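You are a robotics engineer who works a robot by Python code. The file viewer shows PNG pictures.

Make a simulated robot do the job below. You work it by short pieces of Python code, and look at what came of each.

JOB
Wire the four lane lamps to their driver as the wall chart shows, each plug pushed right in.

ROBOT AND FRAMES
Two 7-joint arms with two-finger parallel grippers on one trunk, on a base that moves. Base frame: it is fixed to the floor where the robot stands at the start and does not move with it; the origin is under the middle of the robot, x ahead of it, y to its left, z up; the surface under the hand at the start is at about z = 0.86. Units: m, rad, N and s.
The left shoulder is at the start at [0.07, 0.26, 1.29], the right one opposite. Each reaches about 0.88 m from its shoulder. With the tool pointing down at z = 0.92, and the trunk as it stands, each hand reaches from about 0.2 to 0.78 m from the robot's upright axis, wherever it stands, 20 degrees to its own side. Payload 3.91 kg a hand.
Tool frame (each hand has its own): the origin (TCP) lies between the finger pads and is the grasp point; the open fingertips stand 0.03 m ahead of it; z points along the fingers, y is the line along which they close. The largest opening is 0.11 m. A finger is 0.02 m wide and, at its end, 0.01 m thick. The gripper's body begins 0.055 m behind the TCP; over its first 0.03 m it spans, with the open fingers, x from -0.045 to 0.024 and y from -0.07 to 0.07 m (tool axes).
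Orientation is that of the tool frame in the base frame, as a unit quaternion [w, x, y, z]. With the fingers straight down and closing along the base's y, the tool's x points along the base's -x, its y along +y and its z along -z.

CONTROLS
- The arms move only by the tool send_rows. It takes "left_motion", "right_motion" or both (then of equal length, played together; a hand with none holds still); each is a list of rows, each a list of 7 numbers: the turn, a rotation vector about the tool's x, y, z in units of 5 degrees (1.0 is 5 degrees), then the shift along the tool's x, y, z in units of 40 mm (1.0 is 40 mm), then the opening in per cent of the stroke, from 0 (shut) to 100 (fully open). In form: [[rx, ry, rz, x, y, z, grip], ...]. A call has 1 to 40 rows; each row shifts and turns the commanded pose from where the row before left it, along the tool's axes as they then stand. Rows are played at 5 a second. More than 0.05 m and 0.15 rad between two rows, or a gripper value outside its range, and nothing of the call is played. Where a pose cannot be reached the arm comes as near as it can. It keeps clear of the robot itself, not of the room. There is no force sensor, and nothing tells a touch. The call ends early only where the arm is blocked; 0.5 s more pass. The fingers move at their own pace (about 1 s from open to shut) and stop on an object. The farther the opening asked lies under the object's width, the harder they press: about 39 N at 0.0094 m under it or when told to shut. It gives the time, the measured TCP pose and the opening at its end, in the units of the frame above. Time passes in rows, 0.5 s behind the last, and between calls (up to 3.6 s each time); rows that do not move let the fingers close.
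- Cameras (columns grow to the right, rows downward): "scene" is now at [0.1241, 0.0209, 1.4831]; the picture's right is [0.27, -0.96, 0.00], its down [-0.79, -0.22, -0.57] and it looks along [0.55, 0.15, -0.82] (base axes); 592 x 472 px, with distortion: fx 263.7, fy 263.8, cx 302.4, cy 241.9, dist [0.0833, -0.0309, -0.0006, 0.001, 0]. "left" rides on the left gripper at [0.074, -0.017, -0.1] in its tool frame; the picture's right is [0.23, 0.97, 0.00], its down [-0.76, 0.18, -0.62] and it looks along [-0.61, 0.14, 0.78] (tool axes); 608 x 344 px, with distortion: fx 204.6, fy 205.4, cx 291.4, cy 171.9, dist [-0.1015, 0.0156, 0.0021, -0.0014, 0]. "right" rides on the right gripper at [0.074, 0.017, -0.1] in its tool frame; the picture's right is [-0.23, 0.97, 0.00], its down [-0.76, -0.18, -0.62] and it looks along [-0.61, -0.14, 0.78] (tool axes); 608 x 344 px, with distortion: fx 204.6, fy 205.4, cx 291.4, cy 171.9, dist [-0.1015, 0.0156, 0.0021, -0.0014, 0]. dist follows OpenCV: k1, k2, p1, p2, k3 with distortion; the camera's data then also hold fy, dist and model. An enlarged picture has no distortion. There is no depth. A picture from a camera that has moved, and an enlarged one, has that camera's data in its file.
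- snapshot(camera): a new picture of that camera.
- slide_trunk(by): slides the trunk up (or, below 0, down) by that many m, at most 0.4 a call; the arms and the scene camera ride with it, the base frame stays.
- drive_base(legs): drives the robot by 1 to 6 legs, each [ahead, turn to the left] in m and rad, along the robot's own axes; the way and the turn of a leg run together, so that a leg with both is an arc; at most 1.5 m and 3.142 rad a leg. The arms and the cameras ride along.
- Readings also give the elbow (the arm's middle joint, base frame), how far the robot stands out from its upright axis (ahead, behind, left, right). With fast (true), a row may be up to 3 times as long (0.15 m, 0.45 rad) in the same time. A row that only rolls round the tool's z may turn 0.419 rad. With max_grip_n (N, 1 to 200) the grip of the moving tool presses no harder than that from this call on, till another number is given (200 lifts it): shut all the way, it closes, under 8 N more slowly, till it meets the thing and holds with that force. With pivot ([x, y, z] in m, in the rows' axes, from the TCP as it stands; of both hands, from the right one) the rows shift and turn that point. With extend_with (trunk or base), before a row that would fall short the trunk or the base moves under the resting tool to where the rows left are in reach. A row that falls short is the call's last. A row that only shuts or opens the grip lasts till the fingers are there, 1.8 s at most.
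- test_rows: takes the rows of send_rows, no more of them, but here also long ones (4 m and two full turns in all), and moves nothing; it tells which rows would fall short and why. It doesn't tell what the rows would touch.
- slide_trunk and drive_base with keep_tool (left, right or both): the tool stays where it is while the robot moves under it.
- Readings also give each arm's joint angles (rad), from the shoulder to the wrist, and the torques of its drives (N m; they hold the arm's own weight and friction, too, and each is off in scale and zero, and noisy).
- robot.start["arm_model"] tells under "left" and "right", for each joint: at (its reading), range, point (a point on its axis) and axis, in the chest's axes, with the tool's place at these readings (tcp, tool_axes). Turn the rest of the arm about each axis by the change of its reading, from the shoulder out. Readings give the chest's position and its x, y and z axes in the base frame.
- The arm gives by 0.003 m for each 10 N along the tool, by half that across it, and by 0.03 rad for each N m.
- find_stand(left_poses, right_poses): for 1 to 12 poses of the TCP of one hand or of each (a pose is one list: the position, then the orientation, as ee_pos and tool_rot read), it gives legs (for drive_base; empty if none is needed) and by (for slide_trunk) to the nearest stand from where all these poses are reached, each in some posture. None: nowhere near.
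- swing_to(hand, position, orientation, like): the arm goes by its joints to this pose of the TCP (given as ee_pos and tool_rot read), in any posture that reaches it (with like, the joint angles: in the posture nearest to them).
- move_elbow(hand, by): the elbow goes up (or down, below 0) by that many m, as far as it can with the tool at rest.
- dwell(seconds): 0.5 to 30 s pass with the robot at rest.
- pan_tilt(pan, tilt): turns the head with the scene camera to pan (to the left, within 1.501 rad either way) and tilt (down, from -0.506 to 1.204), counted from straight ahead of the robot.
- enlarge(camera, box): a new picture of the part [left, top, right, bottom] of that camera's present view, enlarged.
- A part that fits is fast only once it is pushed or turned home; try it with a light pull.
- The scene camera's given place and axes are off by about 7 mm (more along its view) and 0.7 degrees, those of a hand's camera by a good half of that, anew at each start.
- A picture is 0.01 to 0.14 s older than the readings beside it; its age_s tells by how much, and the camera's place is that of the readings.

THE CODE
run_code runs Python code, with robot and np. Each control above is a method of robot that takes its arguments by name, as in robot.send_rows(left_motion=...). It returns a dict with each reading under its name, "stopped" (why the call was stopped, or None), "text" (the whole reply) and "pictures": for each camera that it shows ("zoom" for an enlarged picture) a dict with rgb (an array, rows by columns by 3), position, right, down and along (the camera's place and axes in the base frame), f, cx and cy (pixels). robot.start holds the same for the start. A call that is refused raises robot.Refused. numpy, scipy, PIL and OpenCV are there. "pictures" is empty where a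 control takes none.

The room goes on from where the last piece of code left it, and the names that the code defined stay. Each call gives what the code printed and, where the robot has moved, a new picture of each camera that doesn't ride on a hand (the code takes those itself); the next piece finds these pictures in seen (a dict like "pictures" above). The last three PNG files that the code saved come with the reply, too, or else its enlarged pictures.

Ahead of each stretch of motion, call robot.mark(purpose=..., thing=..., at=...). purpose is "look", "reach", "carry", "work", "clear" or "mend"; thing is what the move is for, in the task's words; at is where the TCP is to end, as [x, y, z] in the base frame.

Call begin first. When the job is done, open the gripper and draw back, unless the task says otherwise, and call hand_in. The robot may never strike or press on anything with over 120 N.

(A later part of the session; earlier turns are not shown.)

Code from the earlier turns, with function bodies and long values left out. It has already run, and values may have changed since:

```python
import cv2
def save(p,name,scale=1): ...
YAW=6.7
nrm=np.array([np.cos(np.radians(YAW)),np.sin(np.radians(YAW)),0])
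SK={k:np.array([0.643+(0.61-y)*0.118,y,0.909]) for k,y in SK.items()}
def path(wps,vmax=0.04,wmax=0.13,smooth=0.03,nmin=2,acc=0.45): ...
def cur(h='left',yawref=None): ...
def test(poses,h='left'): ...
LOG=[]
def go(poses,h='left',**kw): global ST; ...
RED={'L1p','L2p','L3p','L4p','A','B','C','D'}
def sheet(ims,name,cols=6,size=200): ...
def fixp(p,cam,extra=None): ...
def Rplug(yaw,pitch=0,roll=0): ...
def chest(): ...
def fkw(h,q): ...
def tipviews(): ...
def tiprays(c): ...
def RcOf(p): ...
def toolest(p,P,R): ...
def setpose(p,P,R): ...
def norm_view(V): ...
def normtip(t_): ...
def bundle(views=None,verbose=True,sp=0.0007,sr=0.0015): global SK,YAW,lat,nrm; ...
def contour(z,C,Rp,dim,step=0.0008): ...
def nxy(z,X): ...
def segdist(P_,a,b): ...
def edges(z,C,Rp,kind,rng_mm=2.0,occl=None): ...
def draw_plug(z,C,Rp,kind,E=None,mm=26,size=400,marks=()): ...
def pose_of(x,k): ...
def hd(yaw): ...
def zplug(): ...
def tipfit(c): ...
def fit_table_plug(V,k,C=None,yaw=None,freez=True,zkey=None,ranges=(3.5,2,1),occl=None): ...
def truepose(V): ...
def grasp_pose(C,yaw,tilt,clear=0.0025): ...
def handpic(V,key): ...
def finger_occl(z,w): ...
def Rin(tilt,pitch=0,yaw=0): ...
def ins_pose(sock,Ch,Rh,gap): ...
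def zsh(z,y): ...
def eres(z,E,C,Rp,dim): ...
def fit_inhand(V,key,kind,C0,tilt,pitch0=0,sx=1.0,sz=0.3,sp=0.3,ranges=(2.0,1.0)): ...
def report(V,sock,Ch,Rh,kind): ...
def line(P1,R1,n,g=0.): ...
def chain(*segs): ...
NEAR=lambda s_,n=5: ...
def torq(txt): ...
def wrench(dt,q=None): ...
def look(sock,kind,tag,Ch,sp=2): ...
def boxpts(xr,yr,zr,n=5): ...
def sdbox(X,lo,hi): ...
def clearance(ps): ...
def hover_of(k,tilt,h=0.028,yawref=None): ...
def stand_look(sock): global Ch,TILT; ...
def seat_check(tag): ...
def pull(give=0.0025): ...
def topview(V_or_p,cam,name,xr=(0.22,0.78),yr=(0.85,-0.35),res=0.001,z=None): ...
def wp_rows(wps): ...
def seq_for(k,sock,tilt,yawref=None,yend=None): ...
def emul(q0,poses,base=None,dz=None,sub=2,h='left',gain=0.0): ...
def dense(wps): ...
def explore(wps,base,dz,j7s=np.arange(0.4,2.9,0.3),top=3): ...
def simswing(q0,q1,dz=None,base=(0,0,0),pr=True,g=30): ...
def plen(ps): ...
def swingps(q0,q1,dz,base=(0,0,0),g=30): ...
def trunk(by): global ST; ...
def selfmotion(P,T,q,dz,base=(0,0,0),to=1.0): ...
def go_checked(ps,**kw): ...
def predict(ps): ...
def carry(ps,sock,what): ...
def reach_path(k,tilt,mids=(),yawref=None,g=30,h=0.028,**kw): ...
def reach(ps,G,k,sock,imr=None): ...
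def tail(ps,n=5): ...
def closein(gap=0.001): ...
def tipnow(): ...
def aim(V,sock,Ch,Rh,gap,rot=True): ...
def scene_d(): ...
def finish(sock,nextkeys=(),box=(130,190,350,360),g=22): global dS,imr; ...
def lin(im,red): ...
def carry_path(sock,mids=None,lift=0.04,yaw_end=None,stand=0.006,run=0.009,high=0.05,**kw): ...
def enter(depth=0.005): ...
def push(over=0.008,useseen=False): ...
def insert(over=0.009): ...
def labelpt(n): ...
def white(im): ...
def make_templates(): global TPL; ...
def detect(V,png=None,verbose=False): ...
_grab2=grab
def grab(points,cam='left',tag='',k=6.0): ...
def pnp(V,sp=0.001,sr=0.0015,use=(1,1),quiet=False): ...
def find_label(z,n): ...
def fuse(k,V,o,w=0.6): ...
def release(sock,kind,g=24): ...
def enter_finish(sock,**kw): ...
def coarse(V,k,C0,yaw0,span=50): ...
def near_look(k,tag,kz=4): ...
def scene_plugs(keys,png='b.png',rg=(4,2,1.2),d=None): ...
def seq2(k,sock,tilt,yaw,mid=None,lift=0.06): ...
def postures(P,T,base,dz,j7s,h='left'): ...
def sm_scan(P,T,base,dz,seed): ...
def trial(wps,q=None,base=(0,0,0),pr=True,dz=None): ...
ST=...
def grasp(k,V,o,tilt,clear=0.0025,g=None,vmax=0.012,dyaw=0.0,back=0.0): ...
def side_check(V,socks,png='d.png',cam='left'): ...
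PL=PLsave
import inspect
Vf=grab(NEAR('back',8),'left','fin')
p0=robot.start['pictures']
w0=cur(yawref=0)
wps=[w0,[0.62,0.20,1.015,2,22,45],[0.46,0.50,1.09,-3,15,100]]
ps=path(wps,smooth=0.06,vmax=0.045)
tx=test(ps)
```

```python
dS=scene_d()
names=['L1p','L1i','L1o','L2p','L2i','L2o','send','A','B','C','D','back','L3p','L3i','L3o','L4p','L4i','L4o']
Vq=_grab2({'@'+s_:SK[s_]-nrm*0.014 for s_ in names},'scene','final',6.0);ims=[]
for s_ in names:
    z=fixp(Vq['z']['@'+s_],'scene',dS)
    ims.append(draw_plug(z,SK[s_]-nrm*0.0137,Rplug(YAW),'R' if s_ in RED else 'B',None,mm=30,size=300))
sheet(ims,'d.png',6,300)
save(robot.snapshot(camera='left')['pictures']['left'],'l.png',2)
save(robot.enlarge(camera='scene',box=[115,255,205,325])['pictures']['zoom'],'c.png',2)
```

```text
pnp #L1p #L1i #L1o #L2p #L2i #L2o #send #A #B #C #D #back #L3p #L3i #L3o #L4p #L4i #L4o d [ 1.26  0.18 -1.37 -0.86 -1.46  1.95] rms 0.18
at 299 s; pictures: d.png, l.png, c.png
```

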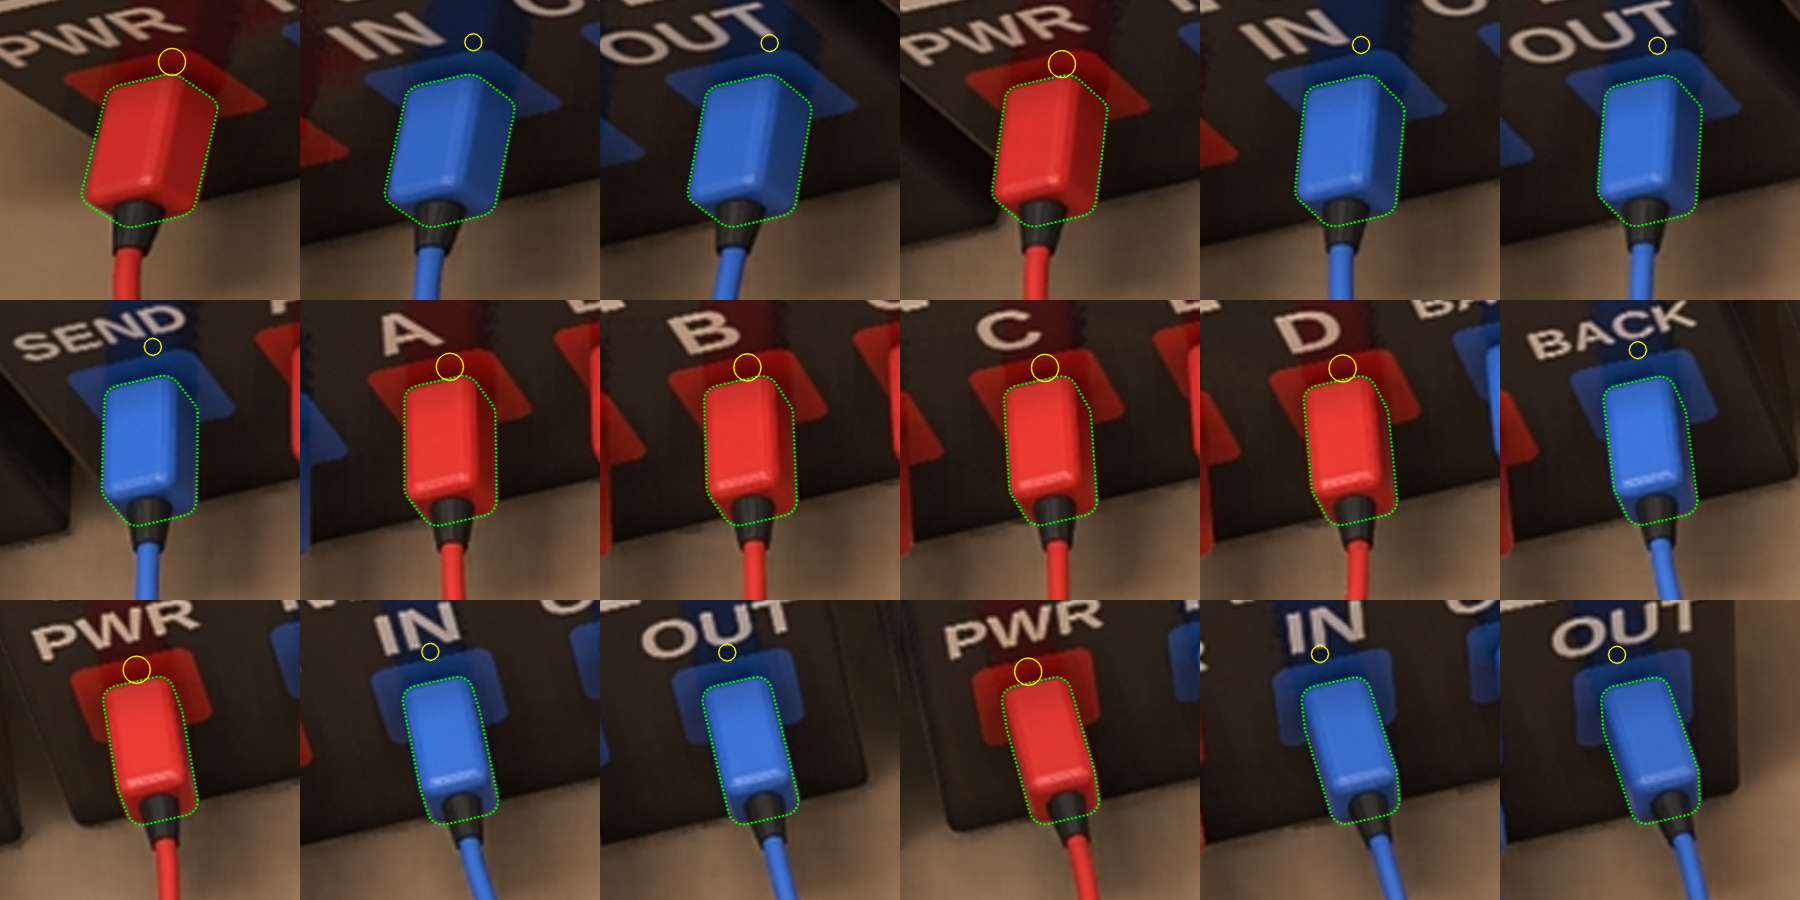

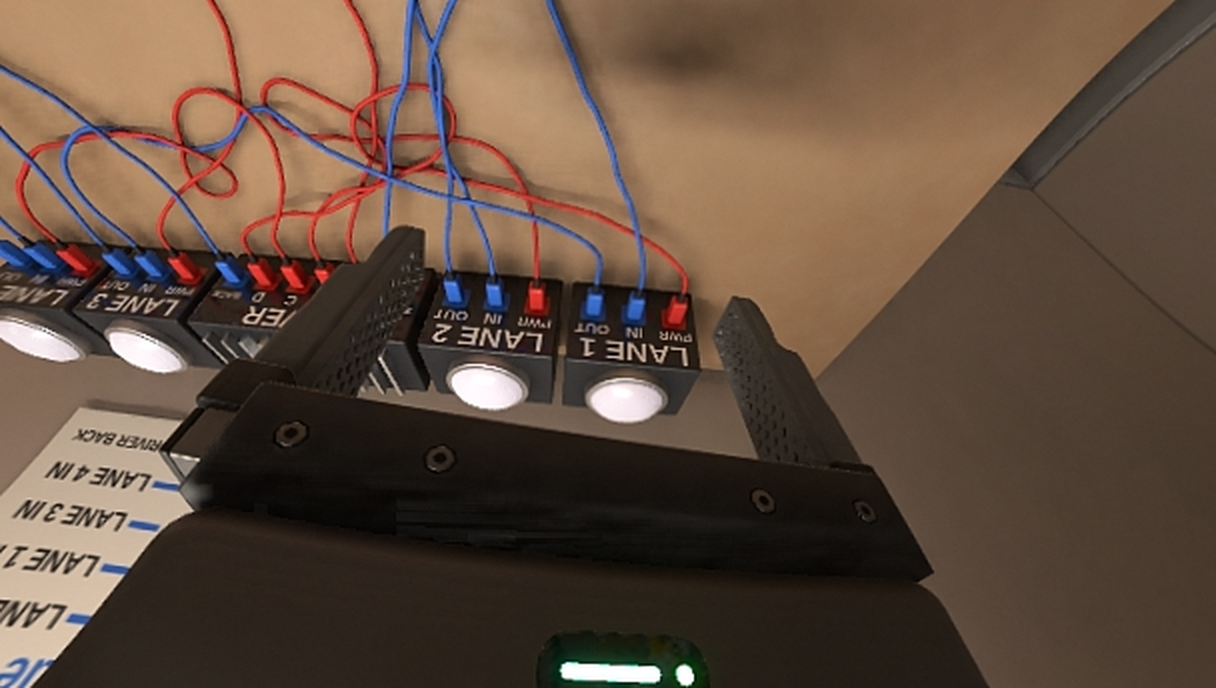

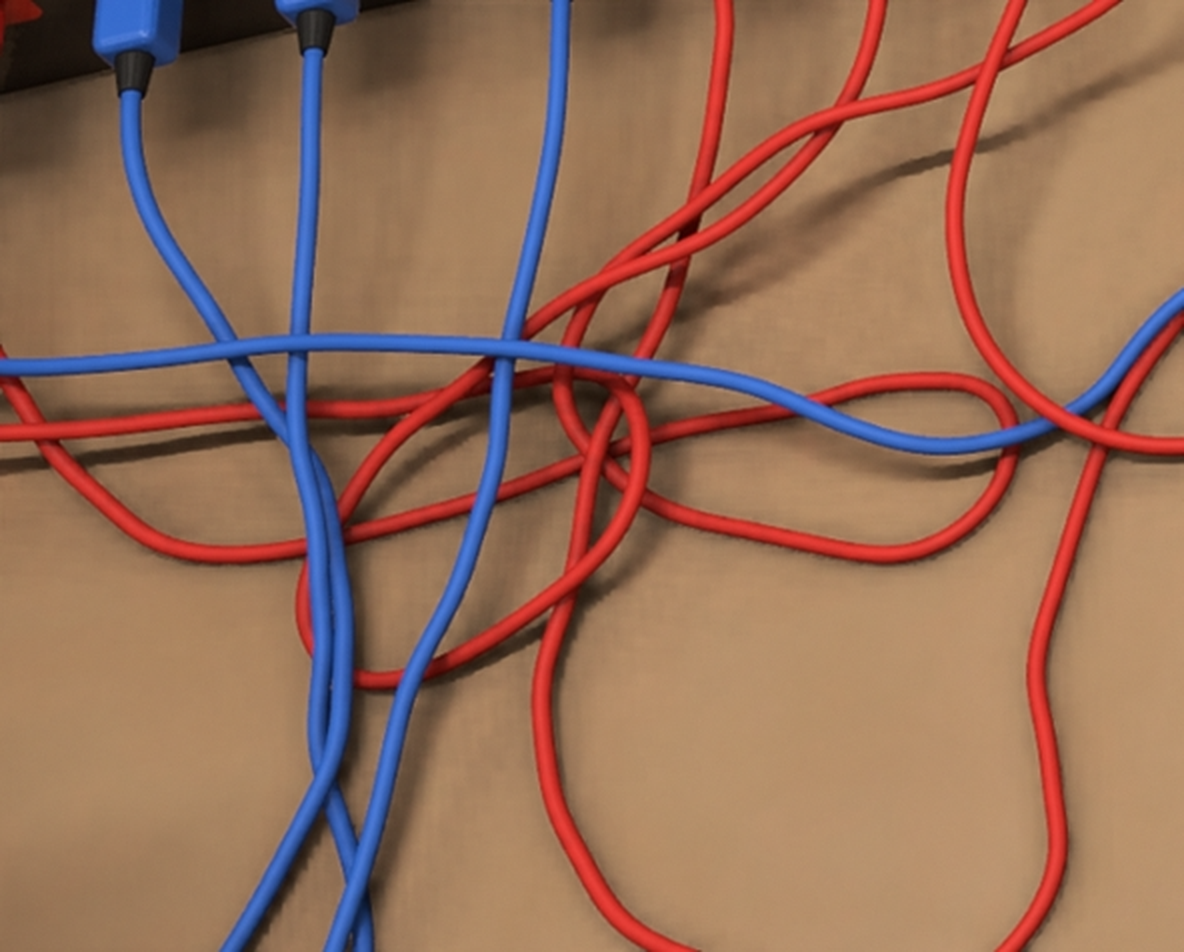

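```python
save(robot.enlarge(camera='scene',box=[105,285,165,355])['pictures']['zoom'],'a.png',2)
save(robot.enlarge(camera='left',box=[175,0,295,100])['pictures']['zoom'],'b.png',2)
save(robot.snapshot(camera='right')['pictures']['right'],'c.png',2)
import os,glob
print(os.getcwd(),len(glob.glob('*.png')),sorted(glob.glob('*.png'))[-15:])
```

```text
/workdir/runs/start0 8 ['a.png', 'b.png', 'c.png', 'd.png', 'e.png', 'l.png', 'r.png', 's.png']
at 299 s; pictures: a.png, b.png, c.png
```

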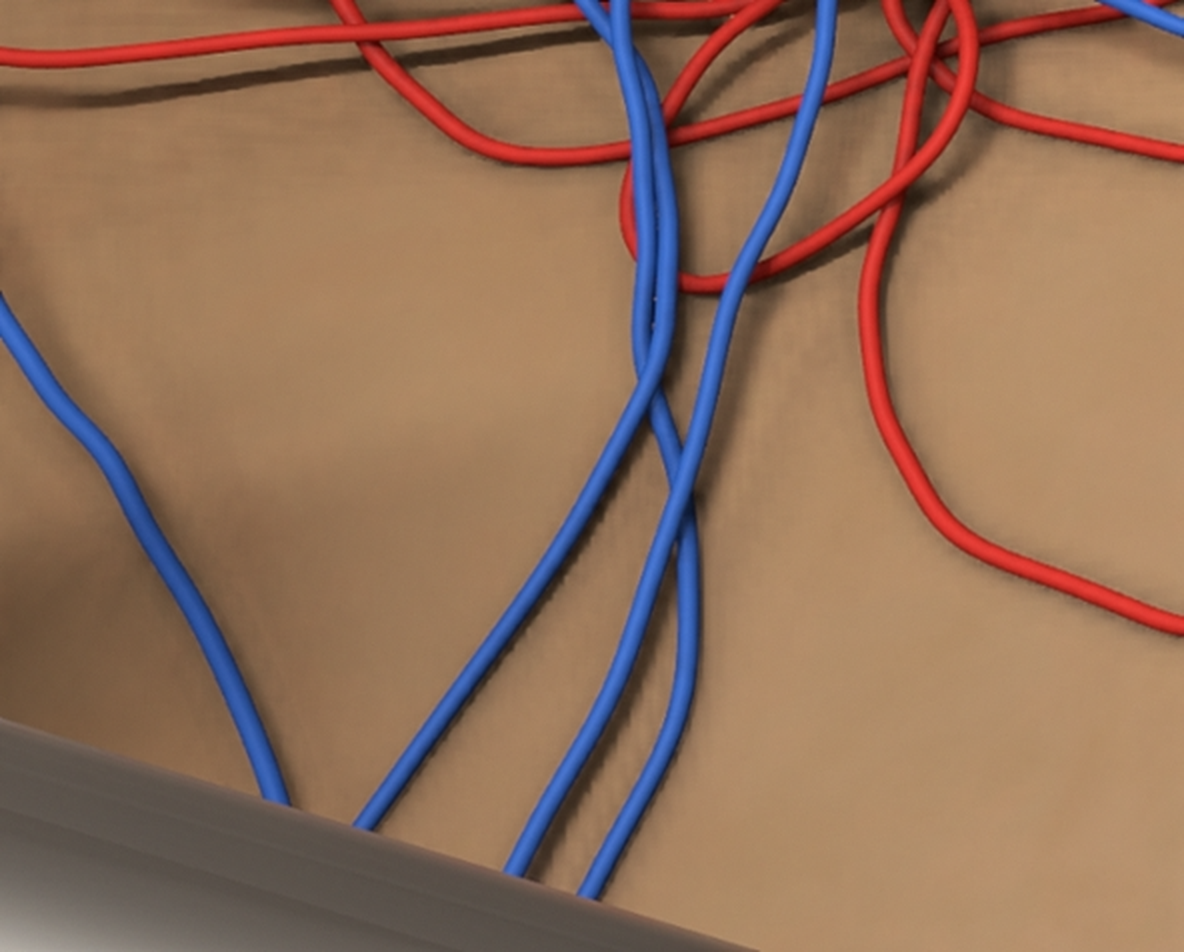

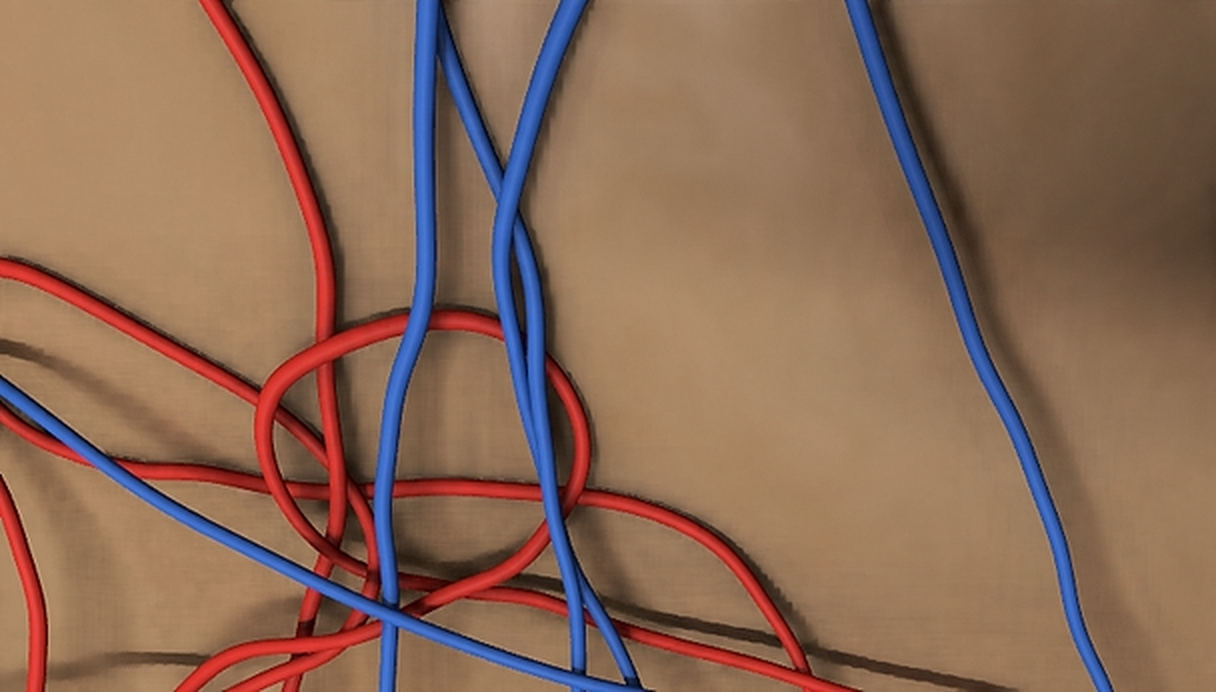

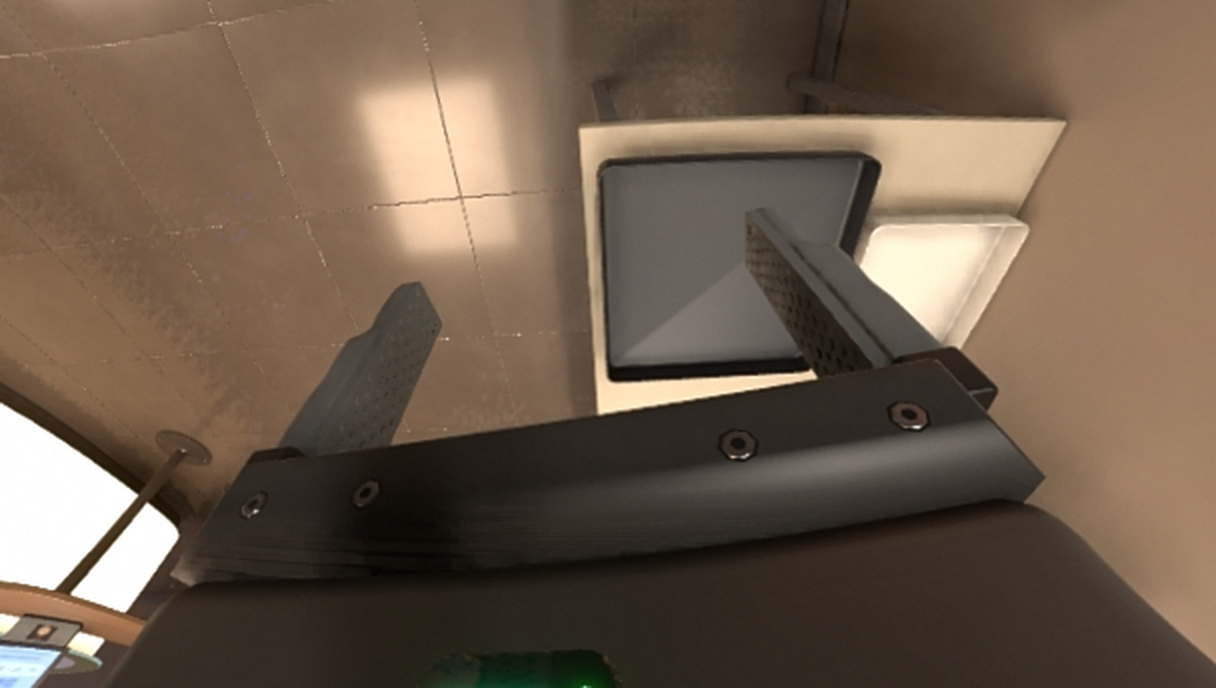

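```python
import linecache,re
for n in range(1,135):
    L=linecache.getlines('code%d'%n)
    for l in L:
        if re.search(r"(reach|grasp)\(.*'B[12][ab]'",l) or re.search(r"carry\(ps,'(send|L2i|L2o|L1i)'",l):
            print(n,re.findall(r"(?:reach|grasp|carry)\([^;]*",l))
print({k:(v[0].round(3),round(v[1],1)) for k,v in PL.items() if k[:2] in('B1','B2')})
p=robot.start['pictures']['scene'];im=np.ascontiguousarray(cv2.resize(p['rgb'],None,fx=4,fy=4,interpolation=cv2.INTER_CUBIC))
Rm=np.array([p['right'],p['down'],p['along']])
for k in ('B1a','B1b','B2a','B2b'):
    X=Rm@(PL[k][0]-np.array(p['position']))
    uv=cv2.projectPoints(X[None],np.zeros(3),np.zeros(3),np.array([[263.7,0,302.4],[0,263.8,241.9],[0,0,1]]),np.array([0.0833,-0.0309,-0.0006,0.001,0]))[0].ravel()*4
    cv2.circle(im,(int(uv[0]),int(uv[1])),14,(0,255,0),2);cv2.putText(im,k,(int(uv[0])-75,int(uv[1])+5),0,0.9,(0,255,0),2)
from PIL import Image
Image.fromarray(im[850:1400,350:1150]).save('a.png')
```

```text
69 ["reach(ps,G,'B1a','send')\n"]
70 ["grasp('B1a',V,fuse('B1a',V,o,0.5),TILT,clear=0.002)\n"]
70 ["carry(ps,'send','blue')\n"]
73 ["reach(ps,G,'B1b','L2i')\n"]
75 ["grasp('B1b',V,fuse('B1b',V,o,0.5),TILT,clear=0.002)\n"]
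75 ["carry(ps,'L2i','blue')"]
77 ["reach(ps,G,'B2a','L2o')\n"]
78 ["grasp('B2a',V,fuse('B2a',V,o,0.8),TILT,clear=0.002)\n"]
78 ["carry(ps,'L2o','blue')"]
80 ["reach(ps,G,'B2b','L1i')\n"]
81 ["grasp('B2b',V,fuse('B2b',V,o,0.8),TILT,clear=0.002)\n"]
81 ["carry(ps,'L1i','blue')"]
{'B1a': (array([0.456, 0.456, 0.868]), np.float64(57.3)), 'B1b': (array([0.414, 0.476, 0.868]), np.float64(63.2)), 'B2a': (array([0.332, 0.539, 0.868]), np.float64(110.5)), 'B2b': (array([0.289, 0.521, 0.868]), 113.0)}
at 299 s; pictures: a.png
```

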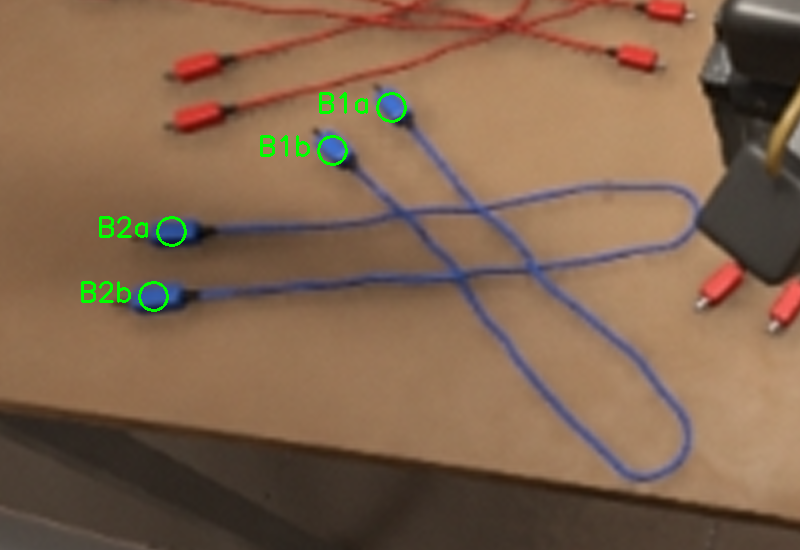

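Request:
hand_in()

```text
Handed in.
```

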